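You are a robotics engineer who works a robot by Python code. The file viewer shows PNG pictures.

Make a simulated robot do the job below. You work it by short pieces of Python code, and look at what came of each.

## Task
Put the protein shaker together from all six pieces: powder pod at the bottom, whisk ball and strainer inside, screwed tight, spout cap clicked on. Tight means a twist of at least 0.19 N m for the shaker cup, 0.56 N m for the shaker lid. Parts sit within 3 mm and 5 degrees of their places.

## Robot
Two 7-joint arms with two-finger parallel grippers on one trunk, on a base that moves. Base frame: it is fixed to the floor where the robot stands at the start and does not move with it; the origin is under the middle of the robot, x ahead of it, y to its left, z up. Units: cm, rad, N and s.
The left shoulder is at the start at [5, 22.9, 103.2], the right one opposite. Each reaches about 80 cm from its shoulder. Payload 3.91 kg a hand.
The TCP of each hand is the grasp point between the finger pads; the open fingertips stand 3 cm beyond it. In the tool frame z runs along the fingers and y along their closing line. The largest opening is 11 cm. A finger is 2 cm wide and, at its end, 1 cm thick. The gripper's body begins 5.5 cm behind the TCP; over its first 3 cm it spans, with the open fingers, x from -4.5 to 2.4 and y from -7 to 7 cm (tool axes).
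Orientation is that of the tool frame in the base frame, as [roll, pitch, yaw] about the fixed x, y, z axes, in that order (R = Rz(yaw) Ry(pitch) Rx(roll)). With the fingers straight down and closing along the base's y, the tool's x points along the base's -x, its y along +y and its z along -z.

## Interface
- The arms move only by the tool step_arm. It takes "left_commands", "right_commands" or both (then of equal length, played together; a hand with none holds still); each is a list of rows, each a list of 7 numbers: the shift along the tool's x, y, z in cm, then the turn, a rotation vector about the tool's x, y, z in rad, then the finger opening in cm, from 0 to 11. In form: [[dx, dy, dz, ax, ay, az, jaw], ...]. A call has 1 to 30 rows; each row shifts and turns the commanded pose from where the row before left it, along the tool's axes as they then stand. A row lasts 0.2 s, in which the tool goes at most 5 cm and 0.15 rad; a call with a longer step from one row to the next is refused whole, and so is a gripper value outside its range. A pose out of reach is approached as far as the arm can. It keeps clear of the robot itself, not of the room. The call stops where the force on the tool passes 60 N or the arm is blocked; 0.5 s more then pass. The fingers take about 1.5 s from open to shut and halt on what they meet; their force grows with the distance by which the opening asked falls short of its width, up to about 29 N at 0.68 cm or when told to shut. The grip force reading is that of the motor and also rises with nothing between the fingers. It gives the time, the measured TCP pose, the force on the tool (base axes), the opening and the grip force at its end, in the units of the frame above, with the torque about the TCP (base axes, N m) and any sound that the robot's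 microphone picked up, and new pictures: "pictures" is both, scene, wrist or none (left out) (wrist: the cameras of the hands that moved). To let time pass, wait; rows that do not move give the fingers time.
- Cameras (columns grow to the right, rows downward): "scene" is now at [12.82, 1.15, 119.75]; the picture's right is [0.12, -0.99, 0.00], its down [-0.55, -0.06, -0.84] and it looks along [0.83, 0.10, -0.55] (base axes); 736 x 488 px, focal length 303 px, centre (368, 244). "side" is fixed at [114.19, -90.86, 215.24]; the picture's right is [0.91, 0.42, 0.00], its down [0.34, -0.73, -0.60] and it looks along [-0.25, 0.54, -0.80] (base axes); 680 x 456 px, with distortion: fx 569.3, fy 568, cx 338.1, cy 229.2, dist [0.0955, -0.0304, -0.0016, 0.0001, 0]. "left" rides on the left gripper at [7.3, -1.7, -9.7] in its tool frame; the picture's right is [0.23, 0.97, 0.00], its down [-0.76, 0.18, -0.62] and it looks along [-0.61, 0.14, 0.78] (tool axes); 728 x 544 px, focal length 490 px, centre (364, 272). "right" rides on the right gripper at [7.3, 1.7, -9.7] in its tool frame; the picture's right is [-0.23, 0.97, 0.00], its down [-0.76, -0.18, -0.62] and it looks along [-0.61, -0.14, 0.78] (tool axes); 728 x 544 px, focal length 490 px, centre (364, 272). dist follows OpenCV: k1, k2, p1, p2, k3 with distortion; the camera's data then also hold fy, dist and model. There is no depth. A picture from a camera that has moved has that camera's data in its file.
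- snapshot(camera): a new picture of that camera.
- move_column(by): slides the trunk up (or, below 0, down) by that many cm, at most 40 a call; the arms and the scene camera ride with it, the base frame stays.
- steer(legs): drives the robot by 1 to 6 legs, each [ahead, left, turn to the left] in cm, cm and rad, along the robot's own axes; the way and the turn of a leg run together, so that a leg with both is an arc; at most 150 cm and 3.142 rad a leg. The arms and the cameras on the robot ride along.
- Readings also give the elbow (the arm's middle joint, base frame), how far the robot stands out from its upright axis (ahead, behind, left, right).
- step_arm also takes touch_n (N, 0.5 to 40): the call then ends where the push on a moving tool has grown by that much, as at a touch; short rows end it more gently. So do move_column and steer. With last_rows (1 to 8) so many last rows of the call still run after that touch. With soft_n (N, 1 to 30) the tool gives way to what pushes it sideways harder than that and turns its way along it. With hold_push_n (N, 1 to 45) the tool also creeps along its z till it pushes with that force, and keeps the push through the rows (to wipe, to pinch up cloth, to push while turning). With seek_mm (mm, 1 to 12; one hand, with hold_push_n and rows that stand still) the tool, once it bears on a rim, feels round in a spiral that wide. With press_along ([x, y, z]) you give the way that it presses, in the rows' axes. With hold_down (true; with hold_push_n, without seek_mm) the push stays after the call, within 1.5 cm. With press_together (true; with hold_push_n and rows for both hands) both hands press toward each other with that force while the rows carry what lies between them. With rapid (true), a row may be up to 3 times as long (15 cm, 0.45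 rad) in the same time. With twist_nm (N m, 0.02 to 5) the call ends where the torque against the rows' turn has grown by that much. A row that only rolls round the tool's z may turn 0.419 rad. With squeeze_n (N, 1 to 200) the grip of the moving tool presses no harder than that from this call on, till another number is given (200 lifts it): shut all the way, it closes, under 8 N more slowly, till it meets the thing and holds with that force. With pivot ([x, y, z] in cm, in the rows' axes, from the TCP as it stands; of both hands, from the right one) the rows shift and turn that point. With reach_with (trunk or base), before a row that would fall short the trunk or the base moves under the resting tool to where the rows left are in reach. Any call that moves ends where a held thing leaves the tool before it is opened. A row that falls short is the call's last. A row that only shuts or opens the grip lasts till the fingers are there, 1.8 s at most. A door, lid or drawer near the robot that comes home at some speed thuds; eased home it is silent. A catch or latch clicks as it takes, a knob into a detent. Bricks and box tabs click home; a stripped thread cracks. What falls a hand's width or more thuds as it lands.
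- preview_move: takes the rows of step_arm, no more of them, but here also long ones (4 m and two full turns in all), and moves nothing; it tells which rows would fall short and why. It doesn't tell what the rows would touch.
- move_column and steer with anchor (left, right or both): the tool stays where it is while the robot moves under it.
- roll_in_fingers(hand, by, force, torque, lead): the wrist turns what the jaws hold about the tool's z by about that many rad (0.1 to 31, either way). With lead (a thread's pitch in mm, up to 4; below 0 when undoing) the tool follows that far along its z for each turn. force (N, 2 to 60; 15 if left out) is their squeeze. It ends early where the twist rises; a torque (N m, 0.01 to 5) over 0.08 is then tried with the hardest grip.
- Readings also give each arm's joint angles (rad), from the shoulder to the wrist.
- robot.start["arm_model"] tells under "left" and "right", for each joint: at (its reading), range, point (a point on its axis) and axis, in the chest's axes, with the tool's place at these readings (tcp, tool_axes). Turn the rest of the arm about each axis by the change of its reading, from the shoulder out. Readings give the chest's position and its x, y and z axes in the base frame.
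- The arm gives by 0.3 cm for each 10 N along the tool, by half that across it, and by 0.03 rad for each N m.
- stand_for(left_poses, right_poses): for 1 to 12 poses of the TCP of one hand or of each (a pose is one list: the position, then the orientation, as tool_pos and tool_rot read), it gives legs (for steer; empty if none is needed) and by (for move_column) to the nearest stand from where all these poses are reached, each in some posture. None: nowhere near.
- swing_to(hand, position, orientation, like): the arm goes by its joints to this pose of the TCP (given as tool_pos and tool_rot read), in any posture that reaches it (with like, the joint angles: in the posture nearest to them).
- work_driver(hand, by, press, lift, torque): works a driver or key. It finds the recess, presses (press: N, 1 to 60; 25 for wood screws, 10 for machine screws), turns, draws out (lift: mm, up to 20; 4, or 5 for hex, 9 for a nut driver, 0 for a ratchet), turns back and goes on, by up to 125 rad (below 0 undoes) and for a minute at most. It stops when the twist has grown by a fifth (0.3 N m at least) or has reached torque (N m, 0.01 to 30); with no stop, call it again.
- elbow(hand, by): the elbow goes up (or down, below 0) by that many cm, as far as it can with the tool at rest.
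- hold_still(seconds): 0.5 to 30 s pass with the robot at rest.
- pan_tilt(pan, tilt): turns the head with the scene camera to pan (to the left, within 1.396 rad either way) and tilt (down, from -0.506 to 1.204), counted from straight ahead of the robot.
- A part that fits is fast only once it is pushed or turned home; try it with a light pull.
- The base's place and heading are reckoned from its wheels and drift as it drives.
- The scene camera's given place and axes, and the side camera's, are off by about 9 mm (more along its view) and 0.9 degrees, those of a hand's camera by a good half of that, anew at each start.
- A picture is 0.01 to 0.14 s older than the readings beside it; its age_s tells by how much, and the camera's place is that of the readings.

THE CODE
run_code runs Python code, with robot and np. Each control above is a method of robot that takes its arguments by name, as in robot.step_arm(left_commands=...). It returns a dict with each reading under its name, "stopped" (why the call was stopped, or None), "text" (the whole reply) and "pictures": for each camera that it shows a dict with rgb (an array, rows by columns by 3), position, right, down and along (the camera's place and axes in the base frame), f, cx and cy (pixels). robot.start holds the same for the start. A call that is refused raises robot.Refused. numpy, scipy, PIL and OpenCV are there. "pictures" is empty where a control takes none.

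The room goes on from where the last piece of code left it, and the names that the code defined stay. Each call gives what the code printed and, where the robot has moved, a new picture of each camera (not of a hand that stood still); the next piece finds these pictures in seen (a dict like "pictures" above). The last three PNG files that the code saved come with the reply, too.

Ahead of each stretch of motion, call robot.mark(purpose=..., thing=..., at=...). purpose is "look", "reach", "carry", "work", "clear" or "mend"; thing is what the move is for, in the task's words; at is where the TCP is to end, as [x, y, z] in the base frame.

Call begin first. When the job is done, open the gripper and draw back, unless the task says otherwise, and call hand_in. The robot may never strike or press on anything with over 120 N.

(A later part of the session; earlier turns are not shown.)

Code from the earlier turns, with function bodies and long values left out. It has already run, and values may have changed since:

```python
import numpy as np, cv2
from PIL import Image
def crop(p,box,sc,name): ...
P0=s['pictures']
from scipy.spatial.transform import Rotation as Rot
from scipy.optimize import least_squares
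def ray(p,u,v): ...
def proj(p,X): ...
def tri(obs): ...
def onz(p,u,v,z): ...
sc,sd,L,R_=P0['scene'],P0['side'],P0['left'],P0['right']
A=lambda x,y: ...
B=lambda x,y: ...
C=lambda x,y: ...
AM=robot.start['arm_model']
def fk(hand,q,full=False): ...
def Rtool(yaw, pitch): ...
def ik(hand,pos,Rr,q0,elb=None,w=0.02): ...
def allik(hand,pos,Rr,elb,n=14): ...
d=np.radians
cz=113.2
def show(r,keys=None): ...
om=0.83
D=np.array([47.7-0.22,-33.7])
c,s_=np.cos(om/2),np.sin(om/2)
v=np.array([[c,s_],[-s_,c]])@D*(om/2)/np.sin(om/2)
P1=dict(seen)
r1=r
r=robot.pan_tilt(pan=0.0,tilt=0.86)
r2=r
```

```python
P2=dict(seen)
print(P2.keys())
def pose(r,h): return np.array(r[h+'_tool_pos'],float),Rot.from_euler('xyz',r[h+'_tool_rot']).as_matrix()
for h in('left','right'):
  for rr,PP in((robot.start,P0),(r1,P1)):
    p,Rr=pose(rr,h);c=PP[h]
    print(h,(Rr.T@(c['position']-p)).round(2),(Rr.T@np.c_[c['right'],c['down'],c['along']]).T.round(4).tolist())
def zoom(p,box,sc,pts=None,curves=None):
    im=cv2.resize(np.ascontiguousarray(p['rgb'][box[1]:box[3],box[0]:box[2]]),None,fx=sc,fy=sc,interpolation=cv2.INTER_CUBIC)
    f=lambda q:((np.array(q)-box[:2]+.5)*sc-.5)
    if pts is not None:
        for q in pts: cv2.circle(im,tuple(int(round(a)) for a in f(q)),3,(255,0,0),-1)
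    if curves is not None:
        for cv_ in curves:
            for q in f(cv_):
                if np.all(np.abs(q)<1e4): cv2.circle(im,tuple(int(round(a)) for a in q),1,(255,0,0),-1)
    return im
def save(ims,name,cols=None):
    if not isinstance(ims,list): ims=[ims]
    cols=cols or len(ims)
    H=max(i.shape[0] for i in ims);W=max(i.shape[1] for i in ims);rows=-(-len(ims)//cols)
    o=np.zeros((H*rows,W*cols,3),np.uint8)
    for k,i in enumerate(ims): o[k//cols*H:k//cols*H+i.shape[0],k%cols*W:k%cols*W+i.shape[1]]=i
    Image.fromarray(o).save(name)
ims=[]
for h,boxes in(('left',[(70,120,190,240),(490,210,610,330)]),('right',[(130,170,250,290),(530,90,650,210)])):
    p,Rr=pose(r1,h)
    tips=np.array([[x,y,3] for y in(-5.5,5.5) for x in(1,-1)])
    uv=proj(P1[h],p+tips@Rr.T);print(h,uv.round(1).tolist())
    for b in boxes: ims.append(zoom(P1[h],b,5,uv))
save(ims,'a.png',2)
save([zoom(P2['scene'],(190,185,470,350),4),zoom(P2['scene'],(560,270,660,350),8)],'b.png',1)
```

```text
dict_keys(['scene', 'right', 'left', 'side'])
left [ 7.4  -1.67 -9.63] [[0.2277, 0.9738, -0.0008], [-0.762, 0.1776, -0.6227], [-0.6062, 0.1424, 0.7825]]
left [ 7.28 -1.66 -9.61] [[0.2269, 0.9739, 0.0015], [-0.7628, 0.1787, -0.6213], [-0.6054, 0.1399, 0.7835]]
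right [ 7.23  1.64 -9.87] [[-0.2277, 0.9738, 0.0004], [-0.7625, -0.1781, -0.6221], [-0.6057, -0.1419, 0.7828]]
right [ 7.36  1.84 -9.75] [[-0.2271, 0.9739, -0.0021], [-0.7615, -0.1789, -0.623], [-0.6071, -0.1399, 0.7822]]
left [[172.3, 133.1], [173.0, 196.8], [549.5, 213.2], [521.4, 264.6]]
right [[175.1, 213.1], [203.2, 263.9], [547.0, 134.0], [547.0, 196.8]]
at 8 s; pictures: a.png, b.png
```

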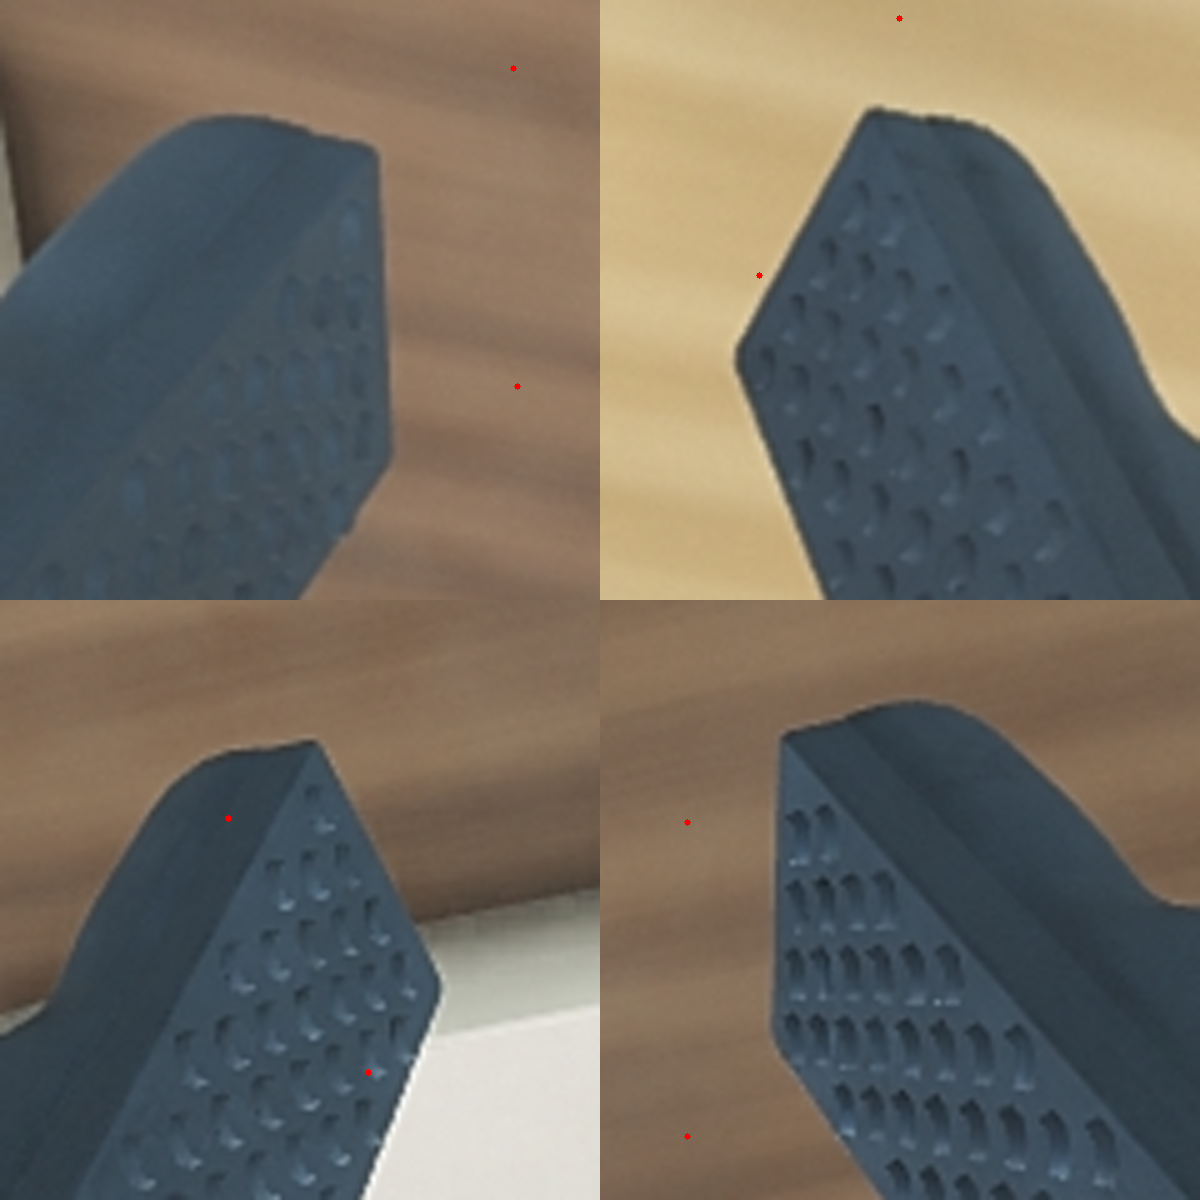

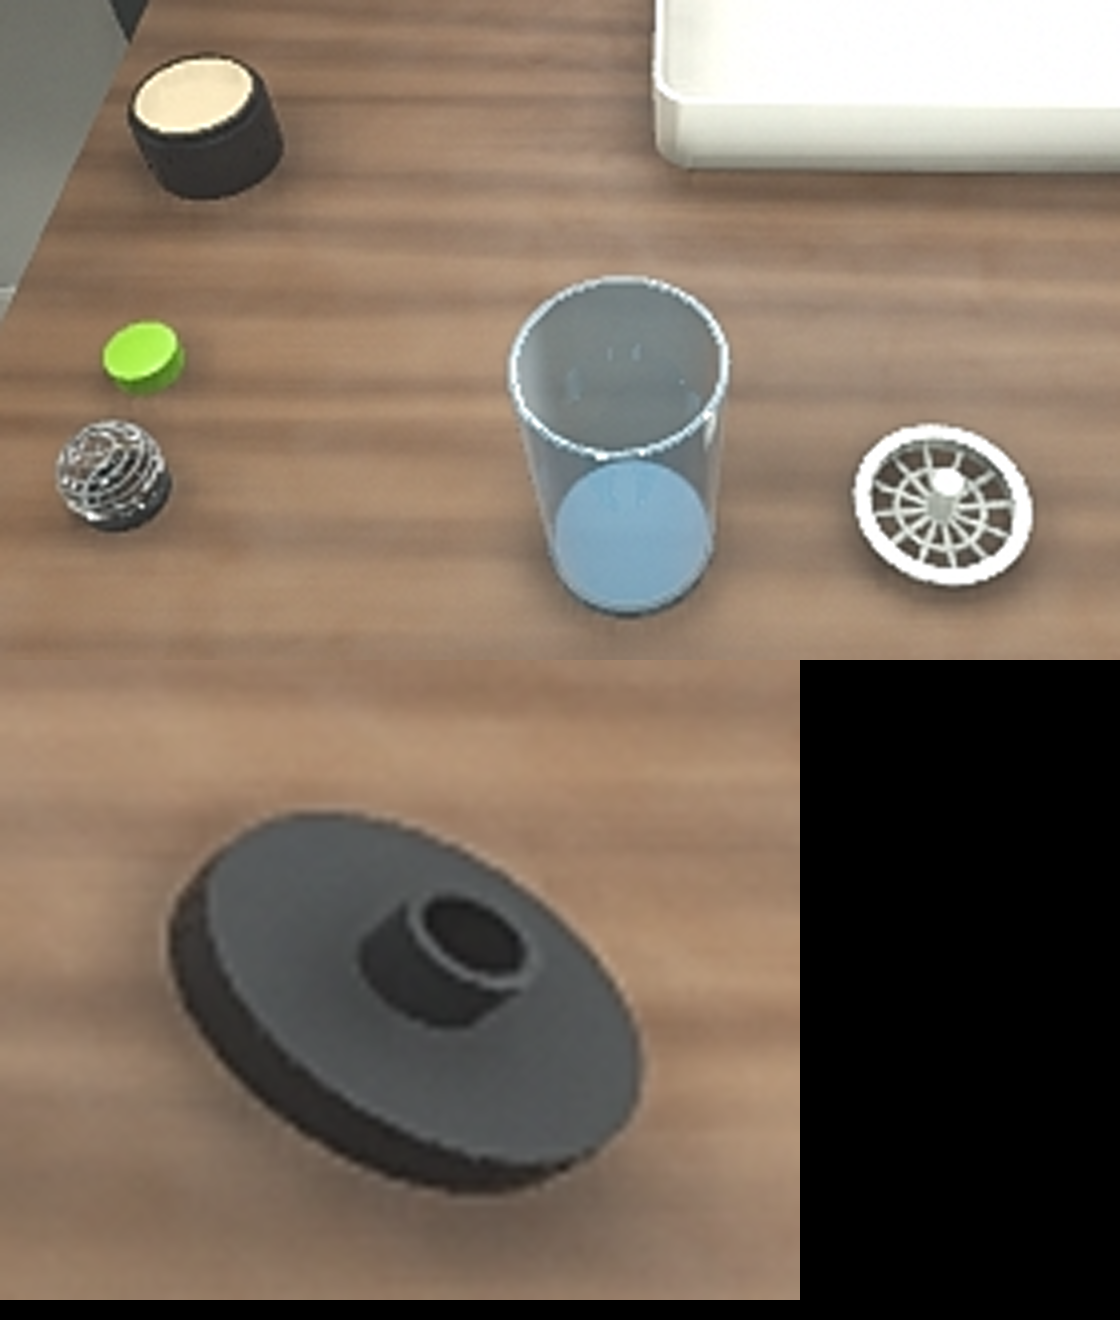

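```python
from scipy.ndimage import map_coordinates, gaussian_filter
HD=np.arctan2(0.7397,0.6729); O=np.array([47.55,-33.72,0]); RW=Rot.from_euler('z',HD).as_matrix()
toL=lambda X:(np.array(X,float)-O)@RW
toB=lambda X:np.array(X,float)@RW.T+O
def lpose(r,h):
    p,Rr=pose(r,h);return toL(p),RW.T@Rr
def orth(M):
    U,_,Vt=np.linalg.svd(M);return U@Vt
CN={'left':(np.array([7.32,-1.7,-9.7]),orth(np.array([[0.2273,0.9738,0],[-0.7623,0.1779,-0.6223],[-0.606,0.1414,0.7828]]).T)),
    'right':(np.array([7.32,1.7,-9.7]),orth(np.array([[-0.2273,0.9738,0],[-0.7623,-0.1779,-0.6223],[-0.606,-0.1414,0.7828]]).T))}
V={}
def addview(name,cam,p,odo=False):
    v=dict(p);v['cam']=cam;v['odo']=odo
    v['p0']=toL(p['position']);v['R0']=orth(RW.T@np.c_[p['right'],p['down'],p['along']]);V[name]=v
for c in('scene','left','right'): addview(c+'0',c,P0[c],True); addview(c+'1',c,P1[c])
addview('scene2','scene',P2['scene']);addview('side0','side',P0['side'])
for h in('left','right'):
    v=dict(P1[h]);v.update(cam=h,odo=False,p0=CN[h][0],R0=CN[h][1]);V[h+'T']=v
PAR={'m_scene':np.zeros(7),'m_side':np.zeros(7),'m_left':np.zeros(7),'m_right':np.zeros(7),'odo':np.zeros(3)}
PRI={'m_scene':(np.zeros(7),[.6,.6,1.,.01,.01,.01,.004]),'m_side':(np.zeros(7),[1,1,1.5,.012,.012,.012,.004]),'m_left':(np.zeros(7),[.35,.35,.5,.006,.006,.006,.004]),'m_right':(np.zeros(7),[.35,.35,.5,.006,.006,.006,.004]),'odo':(np.zeros(3),[.7,.7,.01])}
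def cam(name,P=None):
    P=P or PAR;v=V[name];m=P['m_'+v['cam']]
    p=v['p0']+v['R0']@m[:3];Rr=v['R0']@cv2.Rodrigues(m[3:6])[0]
    if 'e_'+name in P:
        e=P['e_'+name];p=p+e[:3];Rr=cv2.Rodrigues(e[3:6])[0]@Rr
    if v['odo']:
        o=P['odo'];Z=cv2.Rodrigues(np.array([0,0,o[2]]))[0];p=Z@p+[o[0],o[1],0];Rr=Z@Rr
    c=dict(v);c.update(position=p,right=Rr[:,0],down=Rr[:,1],along=Rr[:,2],f=v['f']*(1+m[6]),cx=v['cx']-.5,cy=v['cy']-.5)
    if 'fy' in v:c['fy']=v['fy']*(1+m[6])
    return c
OBS={}  # name -> (view, function(P,cam)->residuals)
def ptobs(view,key,u,v,sig=0.7):
    g=key if callable(key) else (lambda P:P[key][:3])
    OBS[(view,str(key),u,v)]=(view,lambda P,c:(proj(c,g(P))[0]-[u,v])/sig)
def solve(free=None,obs=None,verbose=True):
    keys=free or list(PAR);obs=obs or OBS
    def un(x):
        P=dict(PAR);i=0
        for k in keys: n=len(PAR[k]);P[k]=x[i:i+n];i+=n
        return P
    views={v for v,_ in obs.values() if v}
    def f(x):
        P=un(x);cs={v:cam(v,P) for v in views};cs[None]=None
        rs=np.concatenate([np.ravel(fn(P,cs[v])) for v,fn in obs.values()])
        rs=np.sign(rs)*np.sqrt(2*4*(np.sqrt(1+rs**2/4)-1))
        return np.concatenate([rs]+[(P[k]-PRI[k][0])/PRI[k][1] for k in keys if k in PRI])
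    s=least_squares(f,np.concatenate([PAR[k] for k in keys]),x_scale='jac',max_nfev=40)
    PAR.update(un(s.x));sd_=un(np.sqrt(np.diag(np.linalg.pinv(s.jac.T@s.jac))))
    if verbose:
        print('rms',np.sqrt(np.mean(s.fun**2)).round(2))
        for k in keys:
            if not k.startswith('e_'): print(k,PAR[k].round(3).tolist(),'+-',sd_[k].round(3).tolist())
for h,uv in(('left',[(145.2,149.2),(148,212),(543.6,230.6),(516.2,281)]),('right',[(193,197.4),(218.4,247.2),(565.8,116.6),(564,177.6)])):
    for (sx,sy),q in zip([(1,-1),(-1,-1),(1,1),(-1,1)],uv):
        ptobs(h+'T',(lambda P,sx=sx,sy=sy:P['tip']*[sx,sy,1]),*q,sig=0.6)
PAR['tip']=np.array([1,5.49,3.]);PRI['tip']=(np.array([1,5.49,3.]),[.05,.05,.08])
a=lambda x,y:(210+x/4-.5,170+y/4-.5);b=lambda x,y:(280+x/4-.5,120+y/4-.5);c_=lambda x,y:(100+x/4-.5,70+y/4-.5);e_=lambda x,y:(190+x/4-.5,185+y/4-.5)
pts={'p_pod':[('scene0',*a(161,302)),('side0',*b(396,103)),('left0',*c_(879,909)),('scene2',*e_(193,95)),('scene1',272.5,299),('left1',287.5,195)],
'p_cap':[('scene0',*a(305,484)),('side0',*b(220,191)),('left0',*c_(482,413)),('scene2',*e_(141,350)),('left1',308,51)],
'p_ball':[('scene0',*a(399,541)),('side0',*b(140,218)),('left0',*c_(190,198)),('right0',691,126),('scene2',*e_(110,471))],
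'p_cup':[('scene0',*a(795,177)),('side0',*b(228,358)),('scene2',*e_(620,366)),('scene1',373,386)],
'p_cupf':[('scene0',*a(785,387)),('side0',*b(228,474)),('right0',480,296),('scene2',*e_(633,534))],
'p_str':[('scene0',*a(922,288)),('side0',*b(329,626)),('scene2',*e_(943,504)),('scene1',458.5,434.5)],
'p_spout':[('scene0',*a(1197,106)),('side0',*b(567,1072)),('scene2',560+473/8-.5,270+(938-660)/8-.5)],
'p_c1':[('scene0',300,388),('side0',271,168),('scene2',141.5,371),('scene1',145,475.5)],
'p_c2':[('scene0',175,218),('side0',461,111),('left0',523,404),('left1',316,372),('scene2',247,143),('scene1',289,236)],
'p_c3':[('scene0',201,307),('side0',295,115),('left0',284,33),('scene2',93,267),('scene1',129,351)]}
for k,l in pts.items():
    PAR[k]=tri([(cam(v),x,y) for v,x,y in l])[0]
    for v,x,y in l: ptobs(v,k,x,y,1.2 if k[:3]=='p_c' and k[3].isdigit() else .7)
solve()
for k,l in pts.items(): print(k,[(v,(proj(cam(v),PAR[k])[0]-[x,y]).round(1).tolist()) for v,x,y in l])
ims=[]
for vn,h,bx in(('scene2','right',(360,70,420,130)),('scene2','right',(490,70,550,130)),('scene2','left',(15,5,75,65)),('scene1','right',(400,195,460,255)),('scene1','right',(525,200,585,260)),('scene1','left',(125,130,185,190))):
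    p,Rr=lpose(r2,h);T=np.array([[x,y,3] for y in(-5.5,5.5) for x in(1,-1)])
    ims.append(zoom(V[vn],bx,7,proj(cam(vn),p+T@Rr.T)))
save(ims,'a.png',3)
```

```text
rms 0.57
m_scene [0.165, -0.508, 1.361, 0.002, 0.011, -0.002, 0.001] +- [0.276, 0.254, 0.273, 0.004, 0.004, 0.003, 0.004]
m_side [0.173, 0.777, -0.3, -0.006, -0.003, -0.008, -0.0] +- [0.795, 0.806, 1.065, 0.005, 0.005, 0.005, 0.004]
m_left [0.448, -0.509, 0.732, 0.006, -0.002, 0.001, 0.0] +- [0.061, 0.067, 0.133, 0.003, 0.004, 0.002, 0.004]
m_right [-0.364, 0.562, -0.142, 0.003, -0.001, 0.001, -0.002] +- [0.08, 0.074, 0.14, 0.004, 0.005, 0.002, 0.004]
odo [-0.085, -0.114, 0.001] +- [0.134, 0.246, 0.003]
tip [0.957, 5.526, 2.985] +- [0.01, 0.044, 0.076]
p_pod [65.662, 29.335, 79.936] +- [0.221, 0.17, 0.312]
p_cap [50.119, 29.001, 76.216] +- [0.17, 0.158, 0.309]
p_ball [42.486, 27.877, 77.073] +- [0.153, 0.161, 0.28]
p_cup [40.207, 2.859, 89.226] +- [0.186, 0.178, 0.307]
p_cupf [40.03, 2.9, 75.25] +- [0.178, 0.173, 0.343]
p_str [41.565, -12.216, 75.311] +- [0.203, 0.228, 0.396]
p_spout [41.433, -48.582, 77.953] +- [0.281, 0.409, 0.462]
p_c1 [30.352, 37.664, 74.684] +- [0.19, 0.231, 0.394]
p_c2 [102.351, 38.15, 74.882] +- [0.572, 0.283, 0.487]
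p_c3 [43.035, 44.929, 87.345] +- [0.155, 0.177, 0.279]
p_pod [('scene0', [-0.2, 0.4]), ('side0', [-0.3, -0.1]), ('left0', [-0.2, 0.0]), ('scene2', [0.0, 0.1]), ('scene1', [0.6, -0.6]), ('left1', [0.2, -0.0])]
p_cap [('scene0', [0.0, 0.2]), ('side0', [0.4, -0.4]), ('left0', [0.4, 0.5]), ('scene2', [-0.1, -0.1]), ('left1', [0.0, -0.8])]
p_ball [('scene0', [0.5, 0.1]), ('side0', [-0.2, 0.1]), ('left0', [-0.1, 0.5]), ('right0', [0.0, -0.5]), ('scene2', [0.0, -0.3])]
p_cup [('scene0', [2.0, 0.6]), ('side0', [0.7, 0.3]), ('scene2', [-0.2, -0.7]), ('scene1', [-0.5, 0.0])]
p_cupf [('scene0', [-0.1, 0.5]), ('side0', [0.1, 0.0]), ('right0', [-0.1, 0.3]), ('scene2', [-0.2, -0.0])]
p_str [('scene0', [-0.4, -0.0]), ('side0', [-0.2, -0.0]), ('scene2', [0.0, -0.0]), ('scene1', [0.2, 0.0])]
p_spout [('scene0', [0.1, 0.1]), ('side0', [-0.1, 0.1]), ('scene2', [-0.0, -0.2])]
p_c1 [('scene0', [-0.3, -0.2]), ('side0', [-1.5, 0.7]), ('scene2', [0.4, 0.8]), ('scene1', [-0.1, -0.9])]
p_c2 [('scene0', [-0.9, 1.0]), ('side0', [-0.3, -0.8]), ('left0', [0.1, -0.3]), ('left1', [-1.9, -0.2]), ('scene2', [-0.8, 0.1]), ('scene1', [0.3, -0.9])]
p_c3 [('scene0', [-0.3, -0.2]), ('side0', [0.9, 0.7]), ('left0', [-0.1, -0.0]), ('scene2', [-0.7, 0.7]), ('scene1', [0.5, -0.2])]
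at 8 s; pictures: a.png
```

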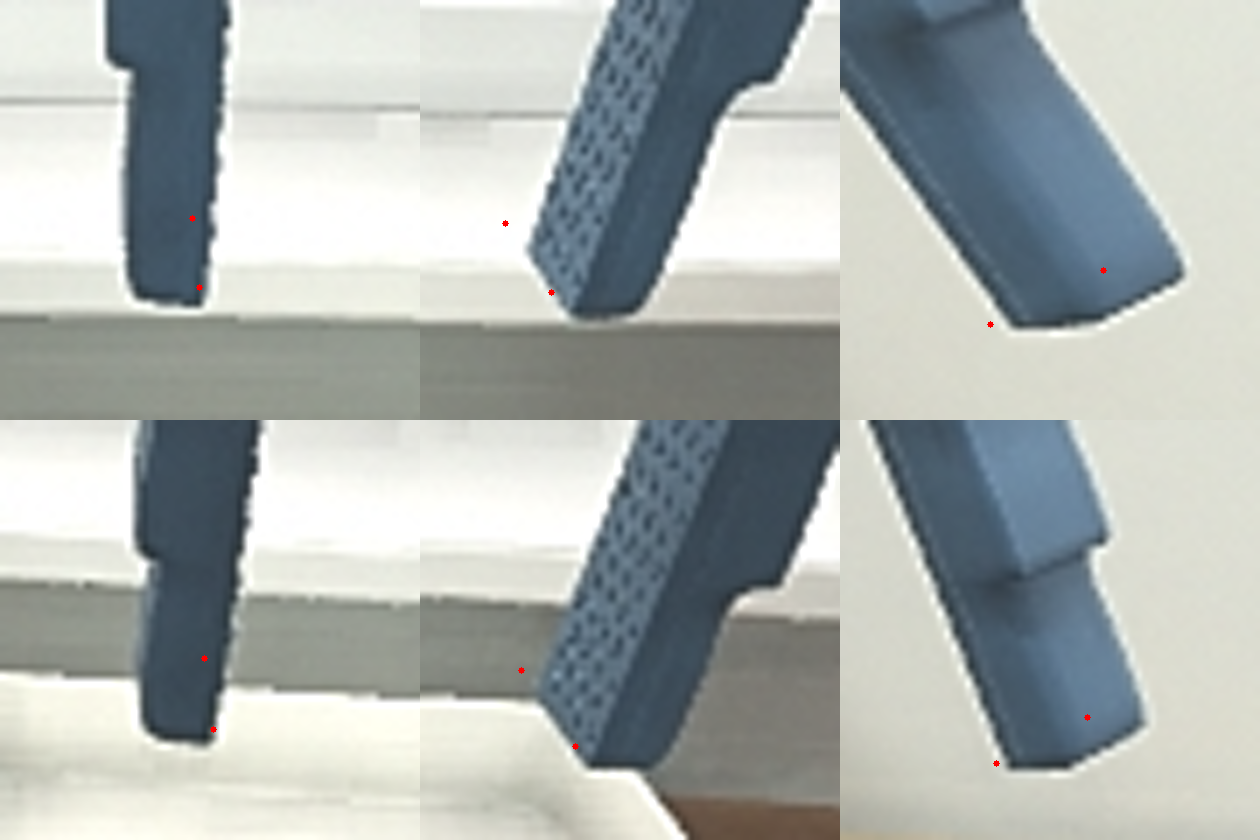

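```python
def tipobs(vn,r,h,sx,sy,u,v,sig=0.9):
    p,Rr=lpose(r,h);w=r[h+'_gripper_width']
    ptobs(vn,(lambda P:p+Rr@((P['tip']+[0,w/2-5.49,0])*[sx,sy,1])),u,v,sig)
for vn,h,sx,sy,u,v in [('scene2','right',1,1,388.6,113.4),('scene2','right',1,-1,511.6,115.3),('scene2','right',-1,-1,504.7,105.3),('scene2','left',1,-1,39.3,51.4),
 ('scene1','right',1,1,430.1,241),('scene1','right',1,-1,548.6,249.4),('scene1','right',-1,-1,541.1,238.9),('scene1','left',1,-1,148.6,179.4)]:
    tipobs(vn,r2 if vn=='scene2' else r1,h,sx,sy,u,v)
for k in list(OBS):
    if k[0]=='scene0' and k[1]=='p_cup': del OBS[k]
solve()
def circ(c,r,n=72,a0=0,a1=2*np.pi):
    t=np.linspace(a0,a1,n,endpoint=False);return np.array(c)+r*np.c_[np.cos(t),np.sin(t),0*t]
def rad(vn,c,u,v): return np.linalg.norm(onz(cam(vn),u,v,c[2])-c).round(2)
print('powder',[rad('left0',PAR['p_pod'],*c_(*q)) for q in((754,900),(1004,915),(880,817),(880,1000))])
print('neck',[rad('left0',PAR['p_pod'],*c_(*q)) for q in((880,807),(880,1008))])
print('cap',[rad('left0',PAR['p_cap'],*c_(*q)) for q in((407,405),(557,420),(490,481))])
print('cup',[rad('scene2',PAR['p_cup'],*e_(*q)) for q in((508,370),(732,365),(620,275),(620,460))])
print('str',[rad('scene2',PAR['p_str'],*e_(*q)) for q in((853,495),(1033,515),(935,424),(950,585))])
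print('spout',[rad('scene2',PAR['p_spout'],560+x/8-.5,270+(y-660)/8-.5) for x,y in((405,915),(542,960),(490,990))])
print('ball r',112/4/489.6*np.linalg.norm(PAR['p_ball']-cam('left0')['position'])*np.dot(cam('left0')['along'],ray(cam('left0'),147,119)[1])**1.5)
zt=74.4
pp=PAR['p_pod'];cc=PAR['p_cup'];sp=PAR['p_spout'];cp=PAR['p_cap']
def model():
    return [circ([*pp[:2],zt],3.9),circ([*pp[:2],pp[2]-.7],3.9),circ(pp,3.5),circ(cc,4.1),circ([*cc[:2],zt],4.0),circ([*sp[:2],zt],4.5),circ([*sp[:2],zt+1.6],4.5),circ([*sp[:2],zt+1.6],1.35),circ(sp,1.35),circ(cp,1.75),circ([*cp[:2],zt],1.75)]
def ov(vn,box,sc,M): return zoom(V[vn],box,sc,curves=[proj(cam(vn),m) for m in M])
M=model()
save([ov('left0',(270,230,370,330),6,M),ov('scene0',(370,195,470,295),6,M),ov('scene2',(575,275,650,350),8,M),ov('scene0',(225,230,325,330),6,M)],'a.png',2)
```

```text
rms 0.52
m_scene [-0.012, -0.762, 1.359, 0.002, 0.012, -0.007, -0.0] +- [0.115, 0.102, 0.12, 0.003, 0.003, 0.001, 0.003]
m_side [-0.01, 0.311, -0.0, -0.007, -0.002, -0.012, -0.0] +- [0.799, 0.791, 1.0, 0.005, 0.005, 0.004, 0.004]
m_left [0.455, -0.516, 0.597, 0.004, -0.003, 0.001, 0.001] +- [0.057, 0.06, 0.105, 0.003, 0.003, 0.001, 0.004]
m_right [-0.388, 0.553, -0.273, 0.001, 0.001, 0.001, -0.002] +- [0.054, 0.066, 0.111, 0.003, 0.003, 0.002, 0.004]
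odo [0.007, -0.238, 0.003] +- [0.117, 0.228, 0.003]
tip [0.966, 5.572, 2.977] +- [0.009, 0.028, 0.075]
p_pod [65.655, 29.36, 80.122] +- [0.199, 0.154, 0.242]
p_cap [50.134, 29.003, 76.417] +- [0.157, 0.142, 0.238]
p_ball [42.525, 27.864, 77.277] +- [0.14, 0.143, 0.214]
p_cup [40.005, 2.829, 89.851] +- [0.244, 0.092, 0.39]
p_cupf [40.1, 2.924, 75.568] +- [0.163, 0.115, 0.277]
p_str [41.643, -12.195, 75.752] +- [0.18, 0.13, 0.324]
p_spout [41.613, -48.392, 78.536] +- [0.242, 0.313, 0.358]
p_c1 [30.376, 37.535, 74.894] +- [0.178, 0.204, 0.313]
p_c2 [102.316, 38.23, 75.06] +- [0.535, 0.273, 0.422]
p_c3 [43.022, 44.898, 87.477] +- [0.138, 0.167, 0.198]
powder [np.float64(3.29), np.float64(3.36), np.float64(3.14), np.float64(3.35)]
neck [np.float64(3.46), np.float64(3.66)]
cap [np.float64(1.8), np.float64(1.77), np.float64(1.81)]
cup [np.float64(4.36), np.float64(4.31), np.float64(4.45), np.float64(4.25)]
str [np.float64(4.42), np.float64(4.29), np.float64(4.54), np.float64(4.18)]
spout [np.float64(1.43), np.float64(1.44), np.float64(1.43)]
ball r 2.3149723615632922
at 8 s; pictures: a.png
```

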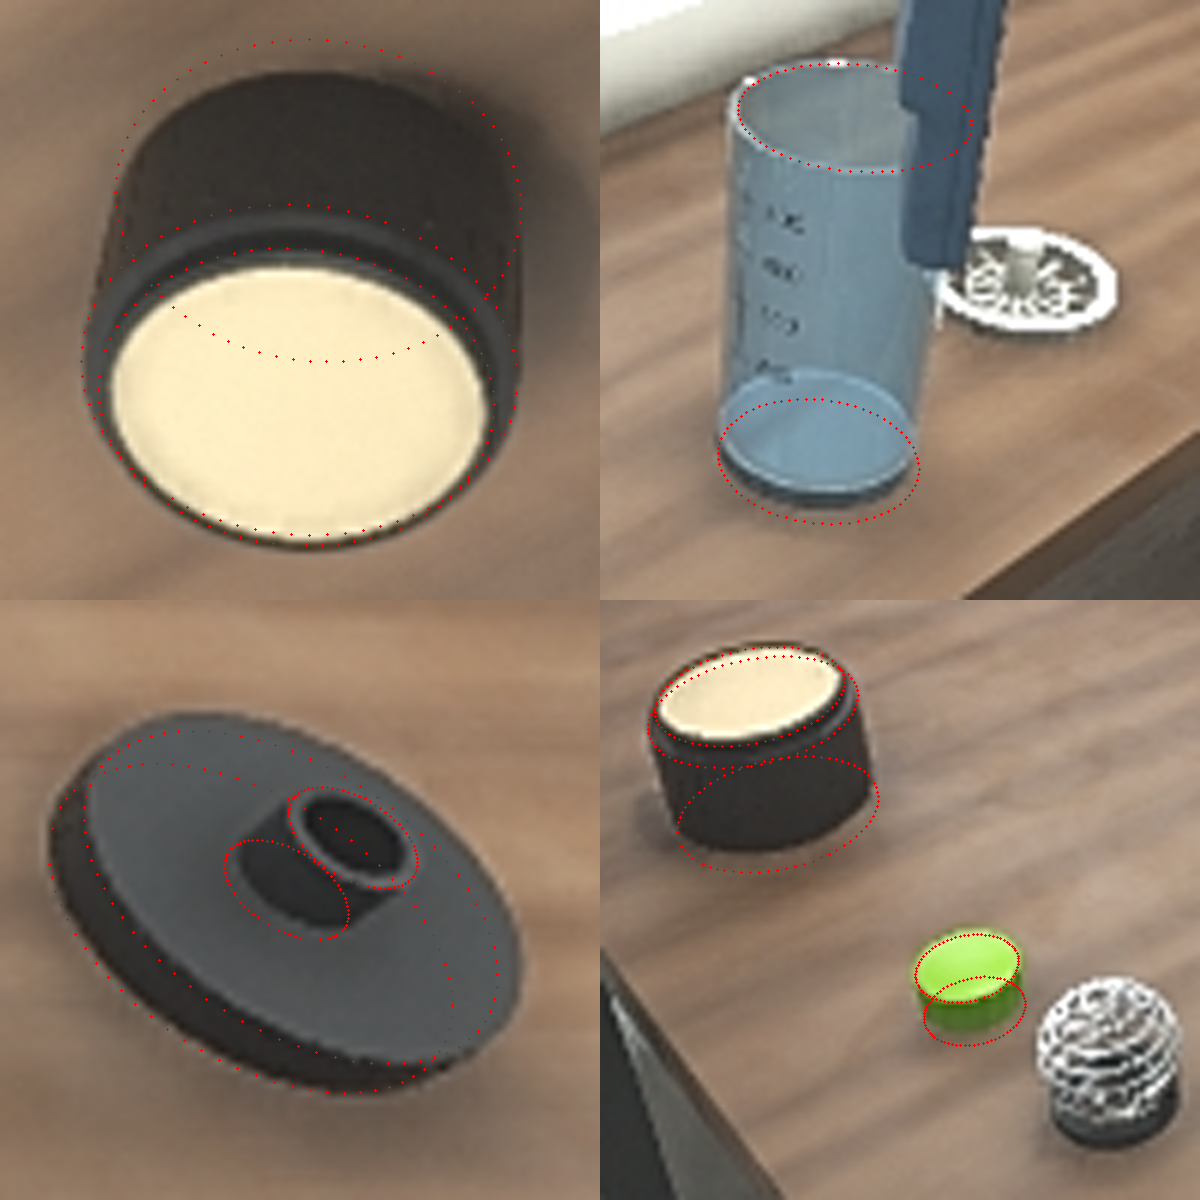

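```python
from math import comb
ST={'r':r2}
def cur(h): return lpose(ST['r'],h)
def bez(Pts,t):
    n=len(Pts)-1;return sum(comb(n,i)*t**i*(1-t)**(n-i)*np.array(p,float) for i,p in enumerate(Pts))
def ease(n,ramp=3):
    w=np.array([min(1,(i+.7)/ramp,(n-i-.3)/ramp) for i in range(n)]);return np.r_[0,np.cumsum(w)/w.sum()]
def path(h,pts,R1=None,jaw=None,rot=(0,1),Rf=None,jw=(0,1),start=None):
    p0,R0=start or cur(h);j0=JAW[h];j1=j0 if jaw is None else jaw
    rv=np.zeros(3) if R1 is None else Rot.from_matrix(R0.T@R1).as_rotvec()
    cl=lambda t,ab:float(np.clip((t-ab[0])/(ab[1]-ab[0]),0,1))
    def f(t):
        s=cl(t,rot)
        if Rf: Rr=Rf(s)@Rot.from_rotvec((1-s)*Rot.from_matrix(Rf(0).T@R0).as_rotvec()).as_matrix()
        else: Rr=R0@Rot.from_rotvec(rv*s).as_matrix()
        return bez([p0]+list(pts),t),Rr,j0+(j1-j0)*cl(t,jw)
    return f
def rows_of(f,n):
    S=[f(t) for t in ease(n)]
    return [[*map(float,a[1].T@(b[0]-a[0])),*map(float,Rot.from_matrix(a[1].T@b[1]).as_rotvec()),float(b[2])] for a,b in zip(S,S[1:])]
def mkrows(paths,vmax=3.5,wmax=0.135):
    for n in range(2,90):
        out={h+'_commands':rows_of(f,n) for h,f in paths.items()}
        if all(np.linalg.norm(np.array(x)[:,:3],axis=1).max()<=vmax and np.linalg.norm(np.array(x)[:,3:6],axis=1).max()<=wmax for x in out.values()): return out
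JAW={'left':11.,'right':11.}
def rep(r):
    ST['r']=r
    print('t',r['clock'],'stopped:',r['stopped'])
    for h in('left','right'):
        p,Rr=lpose(r,h)
        print(' ',h,p.round(2),'z',Rr[:,2].round(3),'yaw',np.degrees(np.arctan2(Rr[0,1],-Rr[1,1])).round(1),'F',(RW.T@r[h+'_contact_force']).round(1),'T',(RW.T@r[h+'_wrist_torque']).round(2),'w',r[h+'_gripper_width'],'g',r[h+'_gripper_force'],'q',np.round(r[h+'_joint angles'],2),'elb',toL(r[h+'_elbow']).round(0))
    known=('clock','left_tool','right_tool','left_contact','right_contact','left_wrist','right_wrist','left_grip','right_grip','left_joint','right_joint','left_elbow','right_elbow','trunk travel','robot x','stands out','chest axes','head pan')
    for l in r['text'].split('\n'):
        if not l.startswith(known): print('  |',l)
    return r
def go(paths,vmax=3.5,wmax=0.135,**kw):
    rows=mkrows(paths,vmax,wmax);n=len(next(iter(rows.values())))
    for i in range(0,n,30):
        r=robot.step_arm(**{k:v[i:i+30] for k,v in rows.items()},**kw)
        if r['stopped']:break
    for h,f in paths.items(): JAW[h]=f(1)[2]
    return rep(r)
zt=75.05
Rp=Rtool(d(15),d(21)); pod=np.array([65.65,29.36,zt+2.7])
pre=pod-Rp[:,2]*11+[0,0,2.5]
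qL,e=ik('left',pre-[0,0,115.31],Rp,np.array([0.88,0.69,-1.41,1.32,-0.3,-0.98,-1.3]),np.array([18,48,-10]));print(pre,qL.round(2),e)
q0=np.array(r2['left_joint angles'])
for t in np.linspace(0,1,11):
    p,Rr,pts_=fk('left',q0+(qL-q0)*t,True);print((p+[0,0,115.3]).round(0),Rr[:,2].round(2),(pts_[3]+[0,0,115.3]).round(0))
Rc=Rtool(d(228),d(90))
rows=mkrows({'left':path('left',[pre+[-3,4,16],pre],Rf=lambda s:Rtool(d(180-165*s),d(90-69*s))),'right':path('right',[[40.05,2.87,108],[40.05,2.87,97]],Rc)})
print(len(rows['left_commands']))
print(robot.preview_move(**rows)['text'])
```

```text
[55.73053611 26.70208766 84.19204744] [ 0.92  0.85 -1.54  1.78 -0.27 -1.19 -1.33] 0.0007003067235390002
[ 43.  33. 123.] [-0.  0. -1.] [ 15.  43. 136.]
[ 42.  44. 120.] [ 0.07  0.14 -0.99] [ 12.  47. 134.]
[ 40.  54. 115.] [ 0.06  0.27 -0.96] [  9.  50. 130.]
[ 37.  61. 109.] [ 0.02  0.38 -0.93] [  7.  52. 126.]
[ 36.  64. 102.] [-0.01  0.47 -0.88] [  6.  53. 121.]
[36. 65. 95.] [ 0.    0.55 -0.84] [  7.  54. 116.]
[39. 62. 89.] [ 0.09  0.61 -0.79] [  8.  54. 112.]
[43. 57. 85.] [ 0.25  0.64 -0.72] [ 11.  52. 108.]
[48. 49. 82.] [ 0.47  0.61 -0.64] [ 14.  51. 105.]
[53. 39. 82.] [ 0.71  0.48 -0.52] [ 18.  48. 103.]
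[56. 27. 84.] [ 0.9   0.24 -0.36] [ 22.  45. 102.]
26
left hand would fall short: row 14, 15, 16, 17, 18, 19, 20, 21, 22, 23, 24, 25 (row 14: joint 1, 2 at its end (1 is at the shoulder); short by 1.8 cm and 0.14 rad; another posture of the arm reaches the last pose; with reach_with the robot looks for a place from which the rows are in reach)
at 8 s; pictures: scene, side
```

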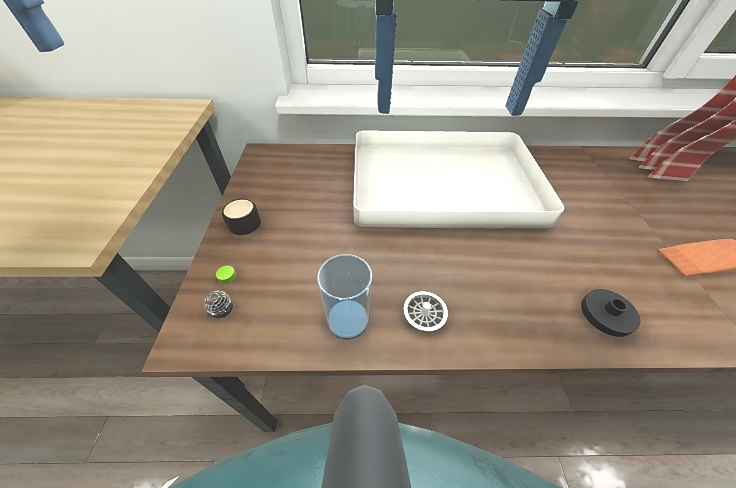

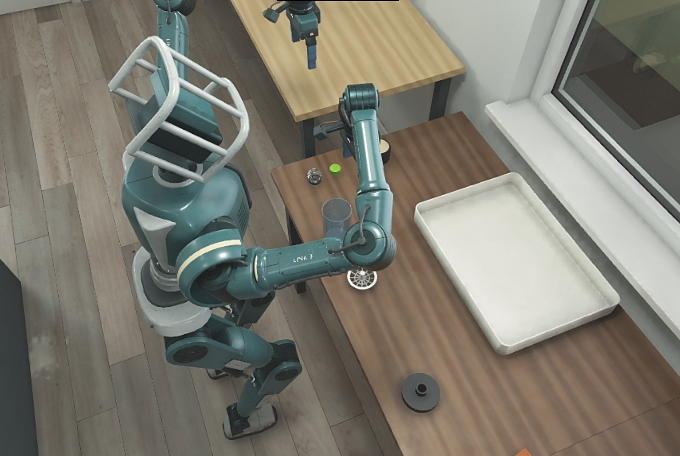

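```python
for mid,yw,pt in(([51,28,104],60,50),([50,29,106],90,60),([50,27,104],30,40)):
    Rm=Rtool(d(yw),d(pt))
    qM,e=ik('left',np.array(mid)-[0,0,115.31],Rm,qL,np.array([18,50,-2]));print(qM.round(2),e)
    dev=[]
    for t in np.linspace(0,1,11):
        p,Rr,pts_=fk('left',q0+(qM-q0)*t,True);dev.append((p+[0,0,115.3]).round(0).tolist())
    print(dev,(pts_[3]+[0,0,115.3]).round(0))
```

```text
[ 1.55  0.75 -1.44  1.83  0.94 -2.01 -1.2 ] 0.001505469206266345
[[43.0, 33.0, 123.0], [40.0, 42.0, 122.0], [36.0, 49.0, 118.0], [34.0, 53.0, 113.0], [33.0, 54.0, 107.0], [35.0, 53.0, 102.0], [37.0, 49.0, 99.0], [41.0, 44.0, 97.0], [45.0, 39.0, 98.0], [48.0, 33.0, 100.0], [51.0, 28.0, 104.0]] [ 29.  43. 115.]
[ 1.8   0.7  -1.67  1.58  1.39 -2.01 -0.78] 0.0019618271247928694
[[43.0, 33.0, 123.0], [40.0, 43.0, 122.0], [36.0, 49.0, 119.0], [34.0, 53.0, 114.0], [33.0, 53.0, 108.0], [35.0, 51.0, 103.0], [38.0, 46.0, 99.0], [42.0, 41.0, 98.0], [45.0, 36.0, 99.0], [48.0, 32.0, 102.0], [50.0, 29.0, 106.0]] [ 29.  41. 121.]
[ 1.48  0.95 -1.43  2.15  0.68 -1.74 -1.54] 0.0009407726571195546
[[43.0, 33.0, 123.0], [40.0, 42.0, 121.0], [37.0, 48.0, 118.0], [35.0, 52.0, 113.0], [34.0, 54.0, 108.0], [35.0, 53.0, 104.0], [38.0, 50.0, 100.0], [41.0, 45.0, 98.0], [45.0, 40.0, 99.0], [48.0, 33.0, 101.0], [50.0, 27.0, 104.0]] [ 25.  47. 114.]
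at 8 s; pictures: none, as the robot has not moved
```

```python
mid=np.array([50.5,27,103.]);Rm=Rtool(d(27),d(36))
qM,e=ik('left',mid-[0,0,115.31],Rm,qL,np.array([18,50,-4]))
robot.mark(purpose='reach',thing='powder pod',at=toB(pod-2*Rp[:,2]).tolist())
r=rep(robot.swing_to(hand='left',position=toB(mid).tolist(),orientation=Rot.from_matrix(RW@Rm).as_euler('xyz').tolist(),like=qM.tolist()))
paths={'left':path('left',[pre+[-2,0,8],pre],Rp),'right':path('right',[[40.05,2.87,108],[40.05,2.87,97]],Rc)}
print(robot.preview_move(**mkrows(paths))['text'])
```

```text
t 12.9 stopped: None
  left [ 50.45  27.02 102.93] z [ 0.72   0.368 -0.588] yaw 26.8 F [-0.8  0.6  0.4] T [-0.   -0.03  0.02] w 10.97 g 0.0 q [ 1.33  0.95 -1.33  2.17  0.53 -1.72 -1.61] elb [ 24.  47. 111.]
  right [ 40.99  -7.89 118.61] z [-0.    -0.001 -1.   ] yaw 180.0 F [-0.4  0.9 -0.1] T [ 0.02 -0.01  0.06] w 10.99 g 0.0 q [ 1.96  0.43 -1.34  1.62 -1.18  1.92 -1.84] elb [ 32. -34. 127.]
  | chest position: [47.64, -33.73, 115.2]
every row is in reach
at 13 s; pictures: scene, left, side
```

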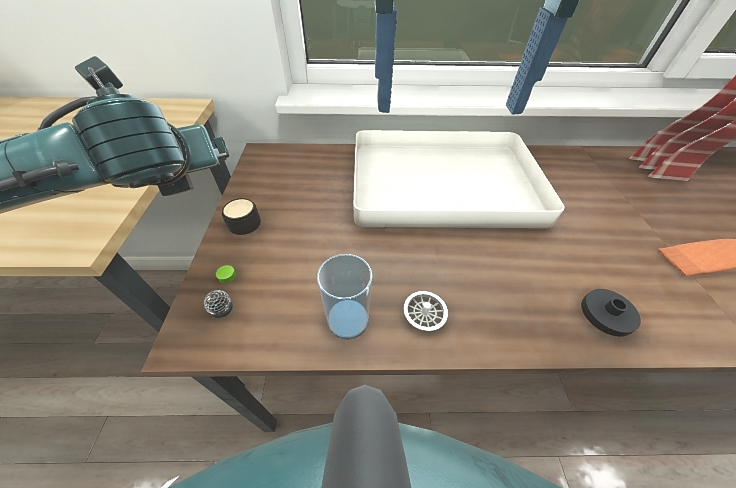

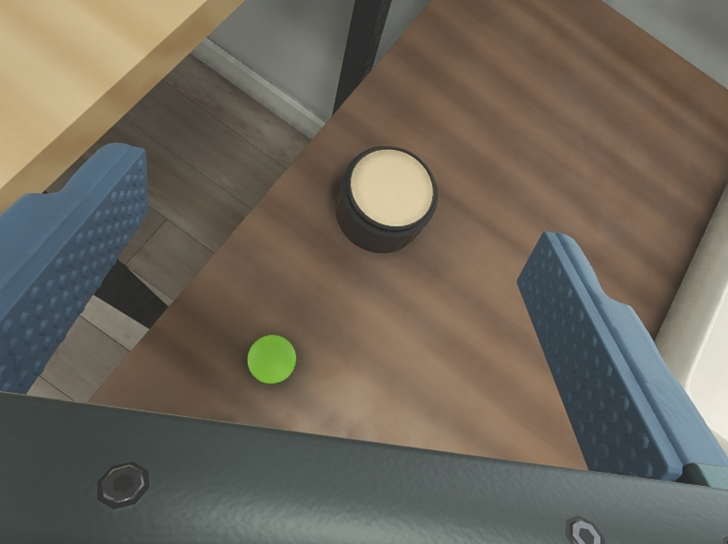

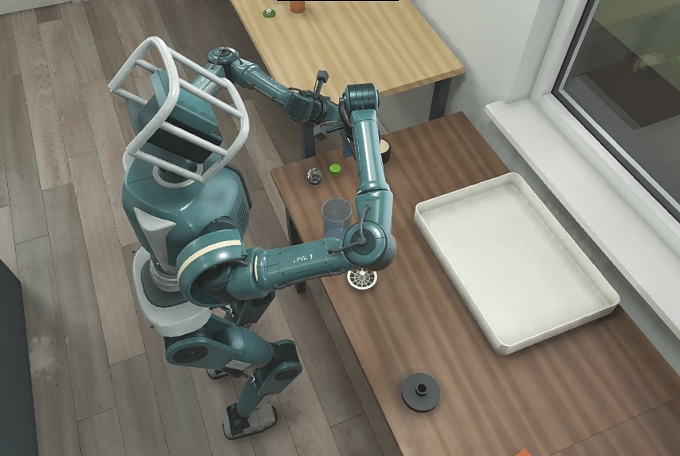

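```python
RS={}
def grab(tag,cams=('scene','left','right','side')):
    RS[tag]=ST['r']
    for c in cams:
        addview(c+tag,c,seen[c])
        if c!='side':
            PAR['e_'+c+tag]=np.zeros(6);PRI['e_'+c+tag]=(np.zeros(6),[.06,.06,.06,.001,.001,.001])
grab('3',('left',))
print(proj(cam('left3'),np.array([PAR['p_pod'],PAR['p_cap']])))
robot.mark(purpose='reach',thing='powder pod and shaker cup',at=toB(pod-2*Rp[:,2]).tolist())
r=go(paths)
```

```text
[[391.11175094 183.60391346]
 [271.4097653  354.26907296]]
t 15.6 stopped: None
  left [55.75 26.57 84.22] z [ 0.901  0.242 -0.36 ] yaw 15.1 F [ 0.3  0.1 -0.8] T [-0.01 -0.02  0.  ] w 10.97 g 0.1 q [ 0.96  0.85 -1.59  1.78 -0.26 -1.2  -1.3 ] elb [ 23.  45. 103.]
  right [40.12  2.92 97.15] z [ 0.001 -0.001 -1.   ] yaw -132.2 F [-0.4 -0.1 -0.9] T [ 0.03 -0.    0.  ] w 10.99 g 0.0 q [ 1.66  0.19 -1.64  1.69 -1.5   1.51 -2.48] elb [ 36. -27. 118.]
  | left joints allow a turn about the tool's z of: [2.269, -5.236]
  | right joints allow a turn about the tool's z of: [6.109, -0.524]
  | chest position: [47.49, -33.78, 115.39]
at 16 s; pictures: scene, right, left, side
```

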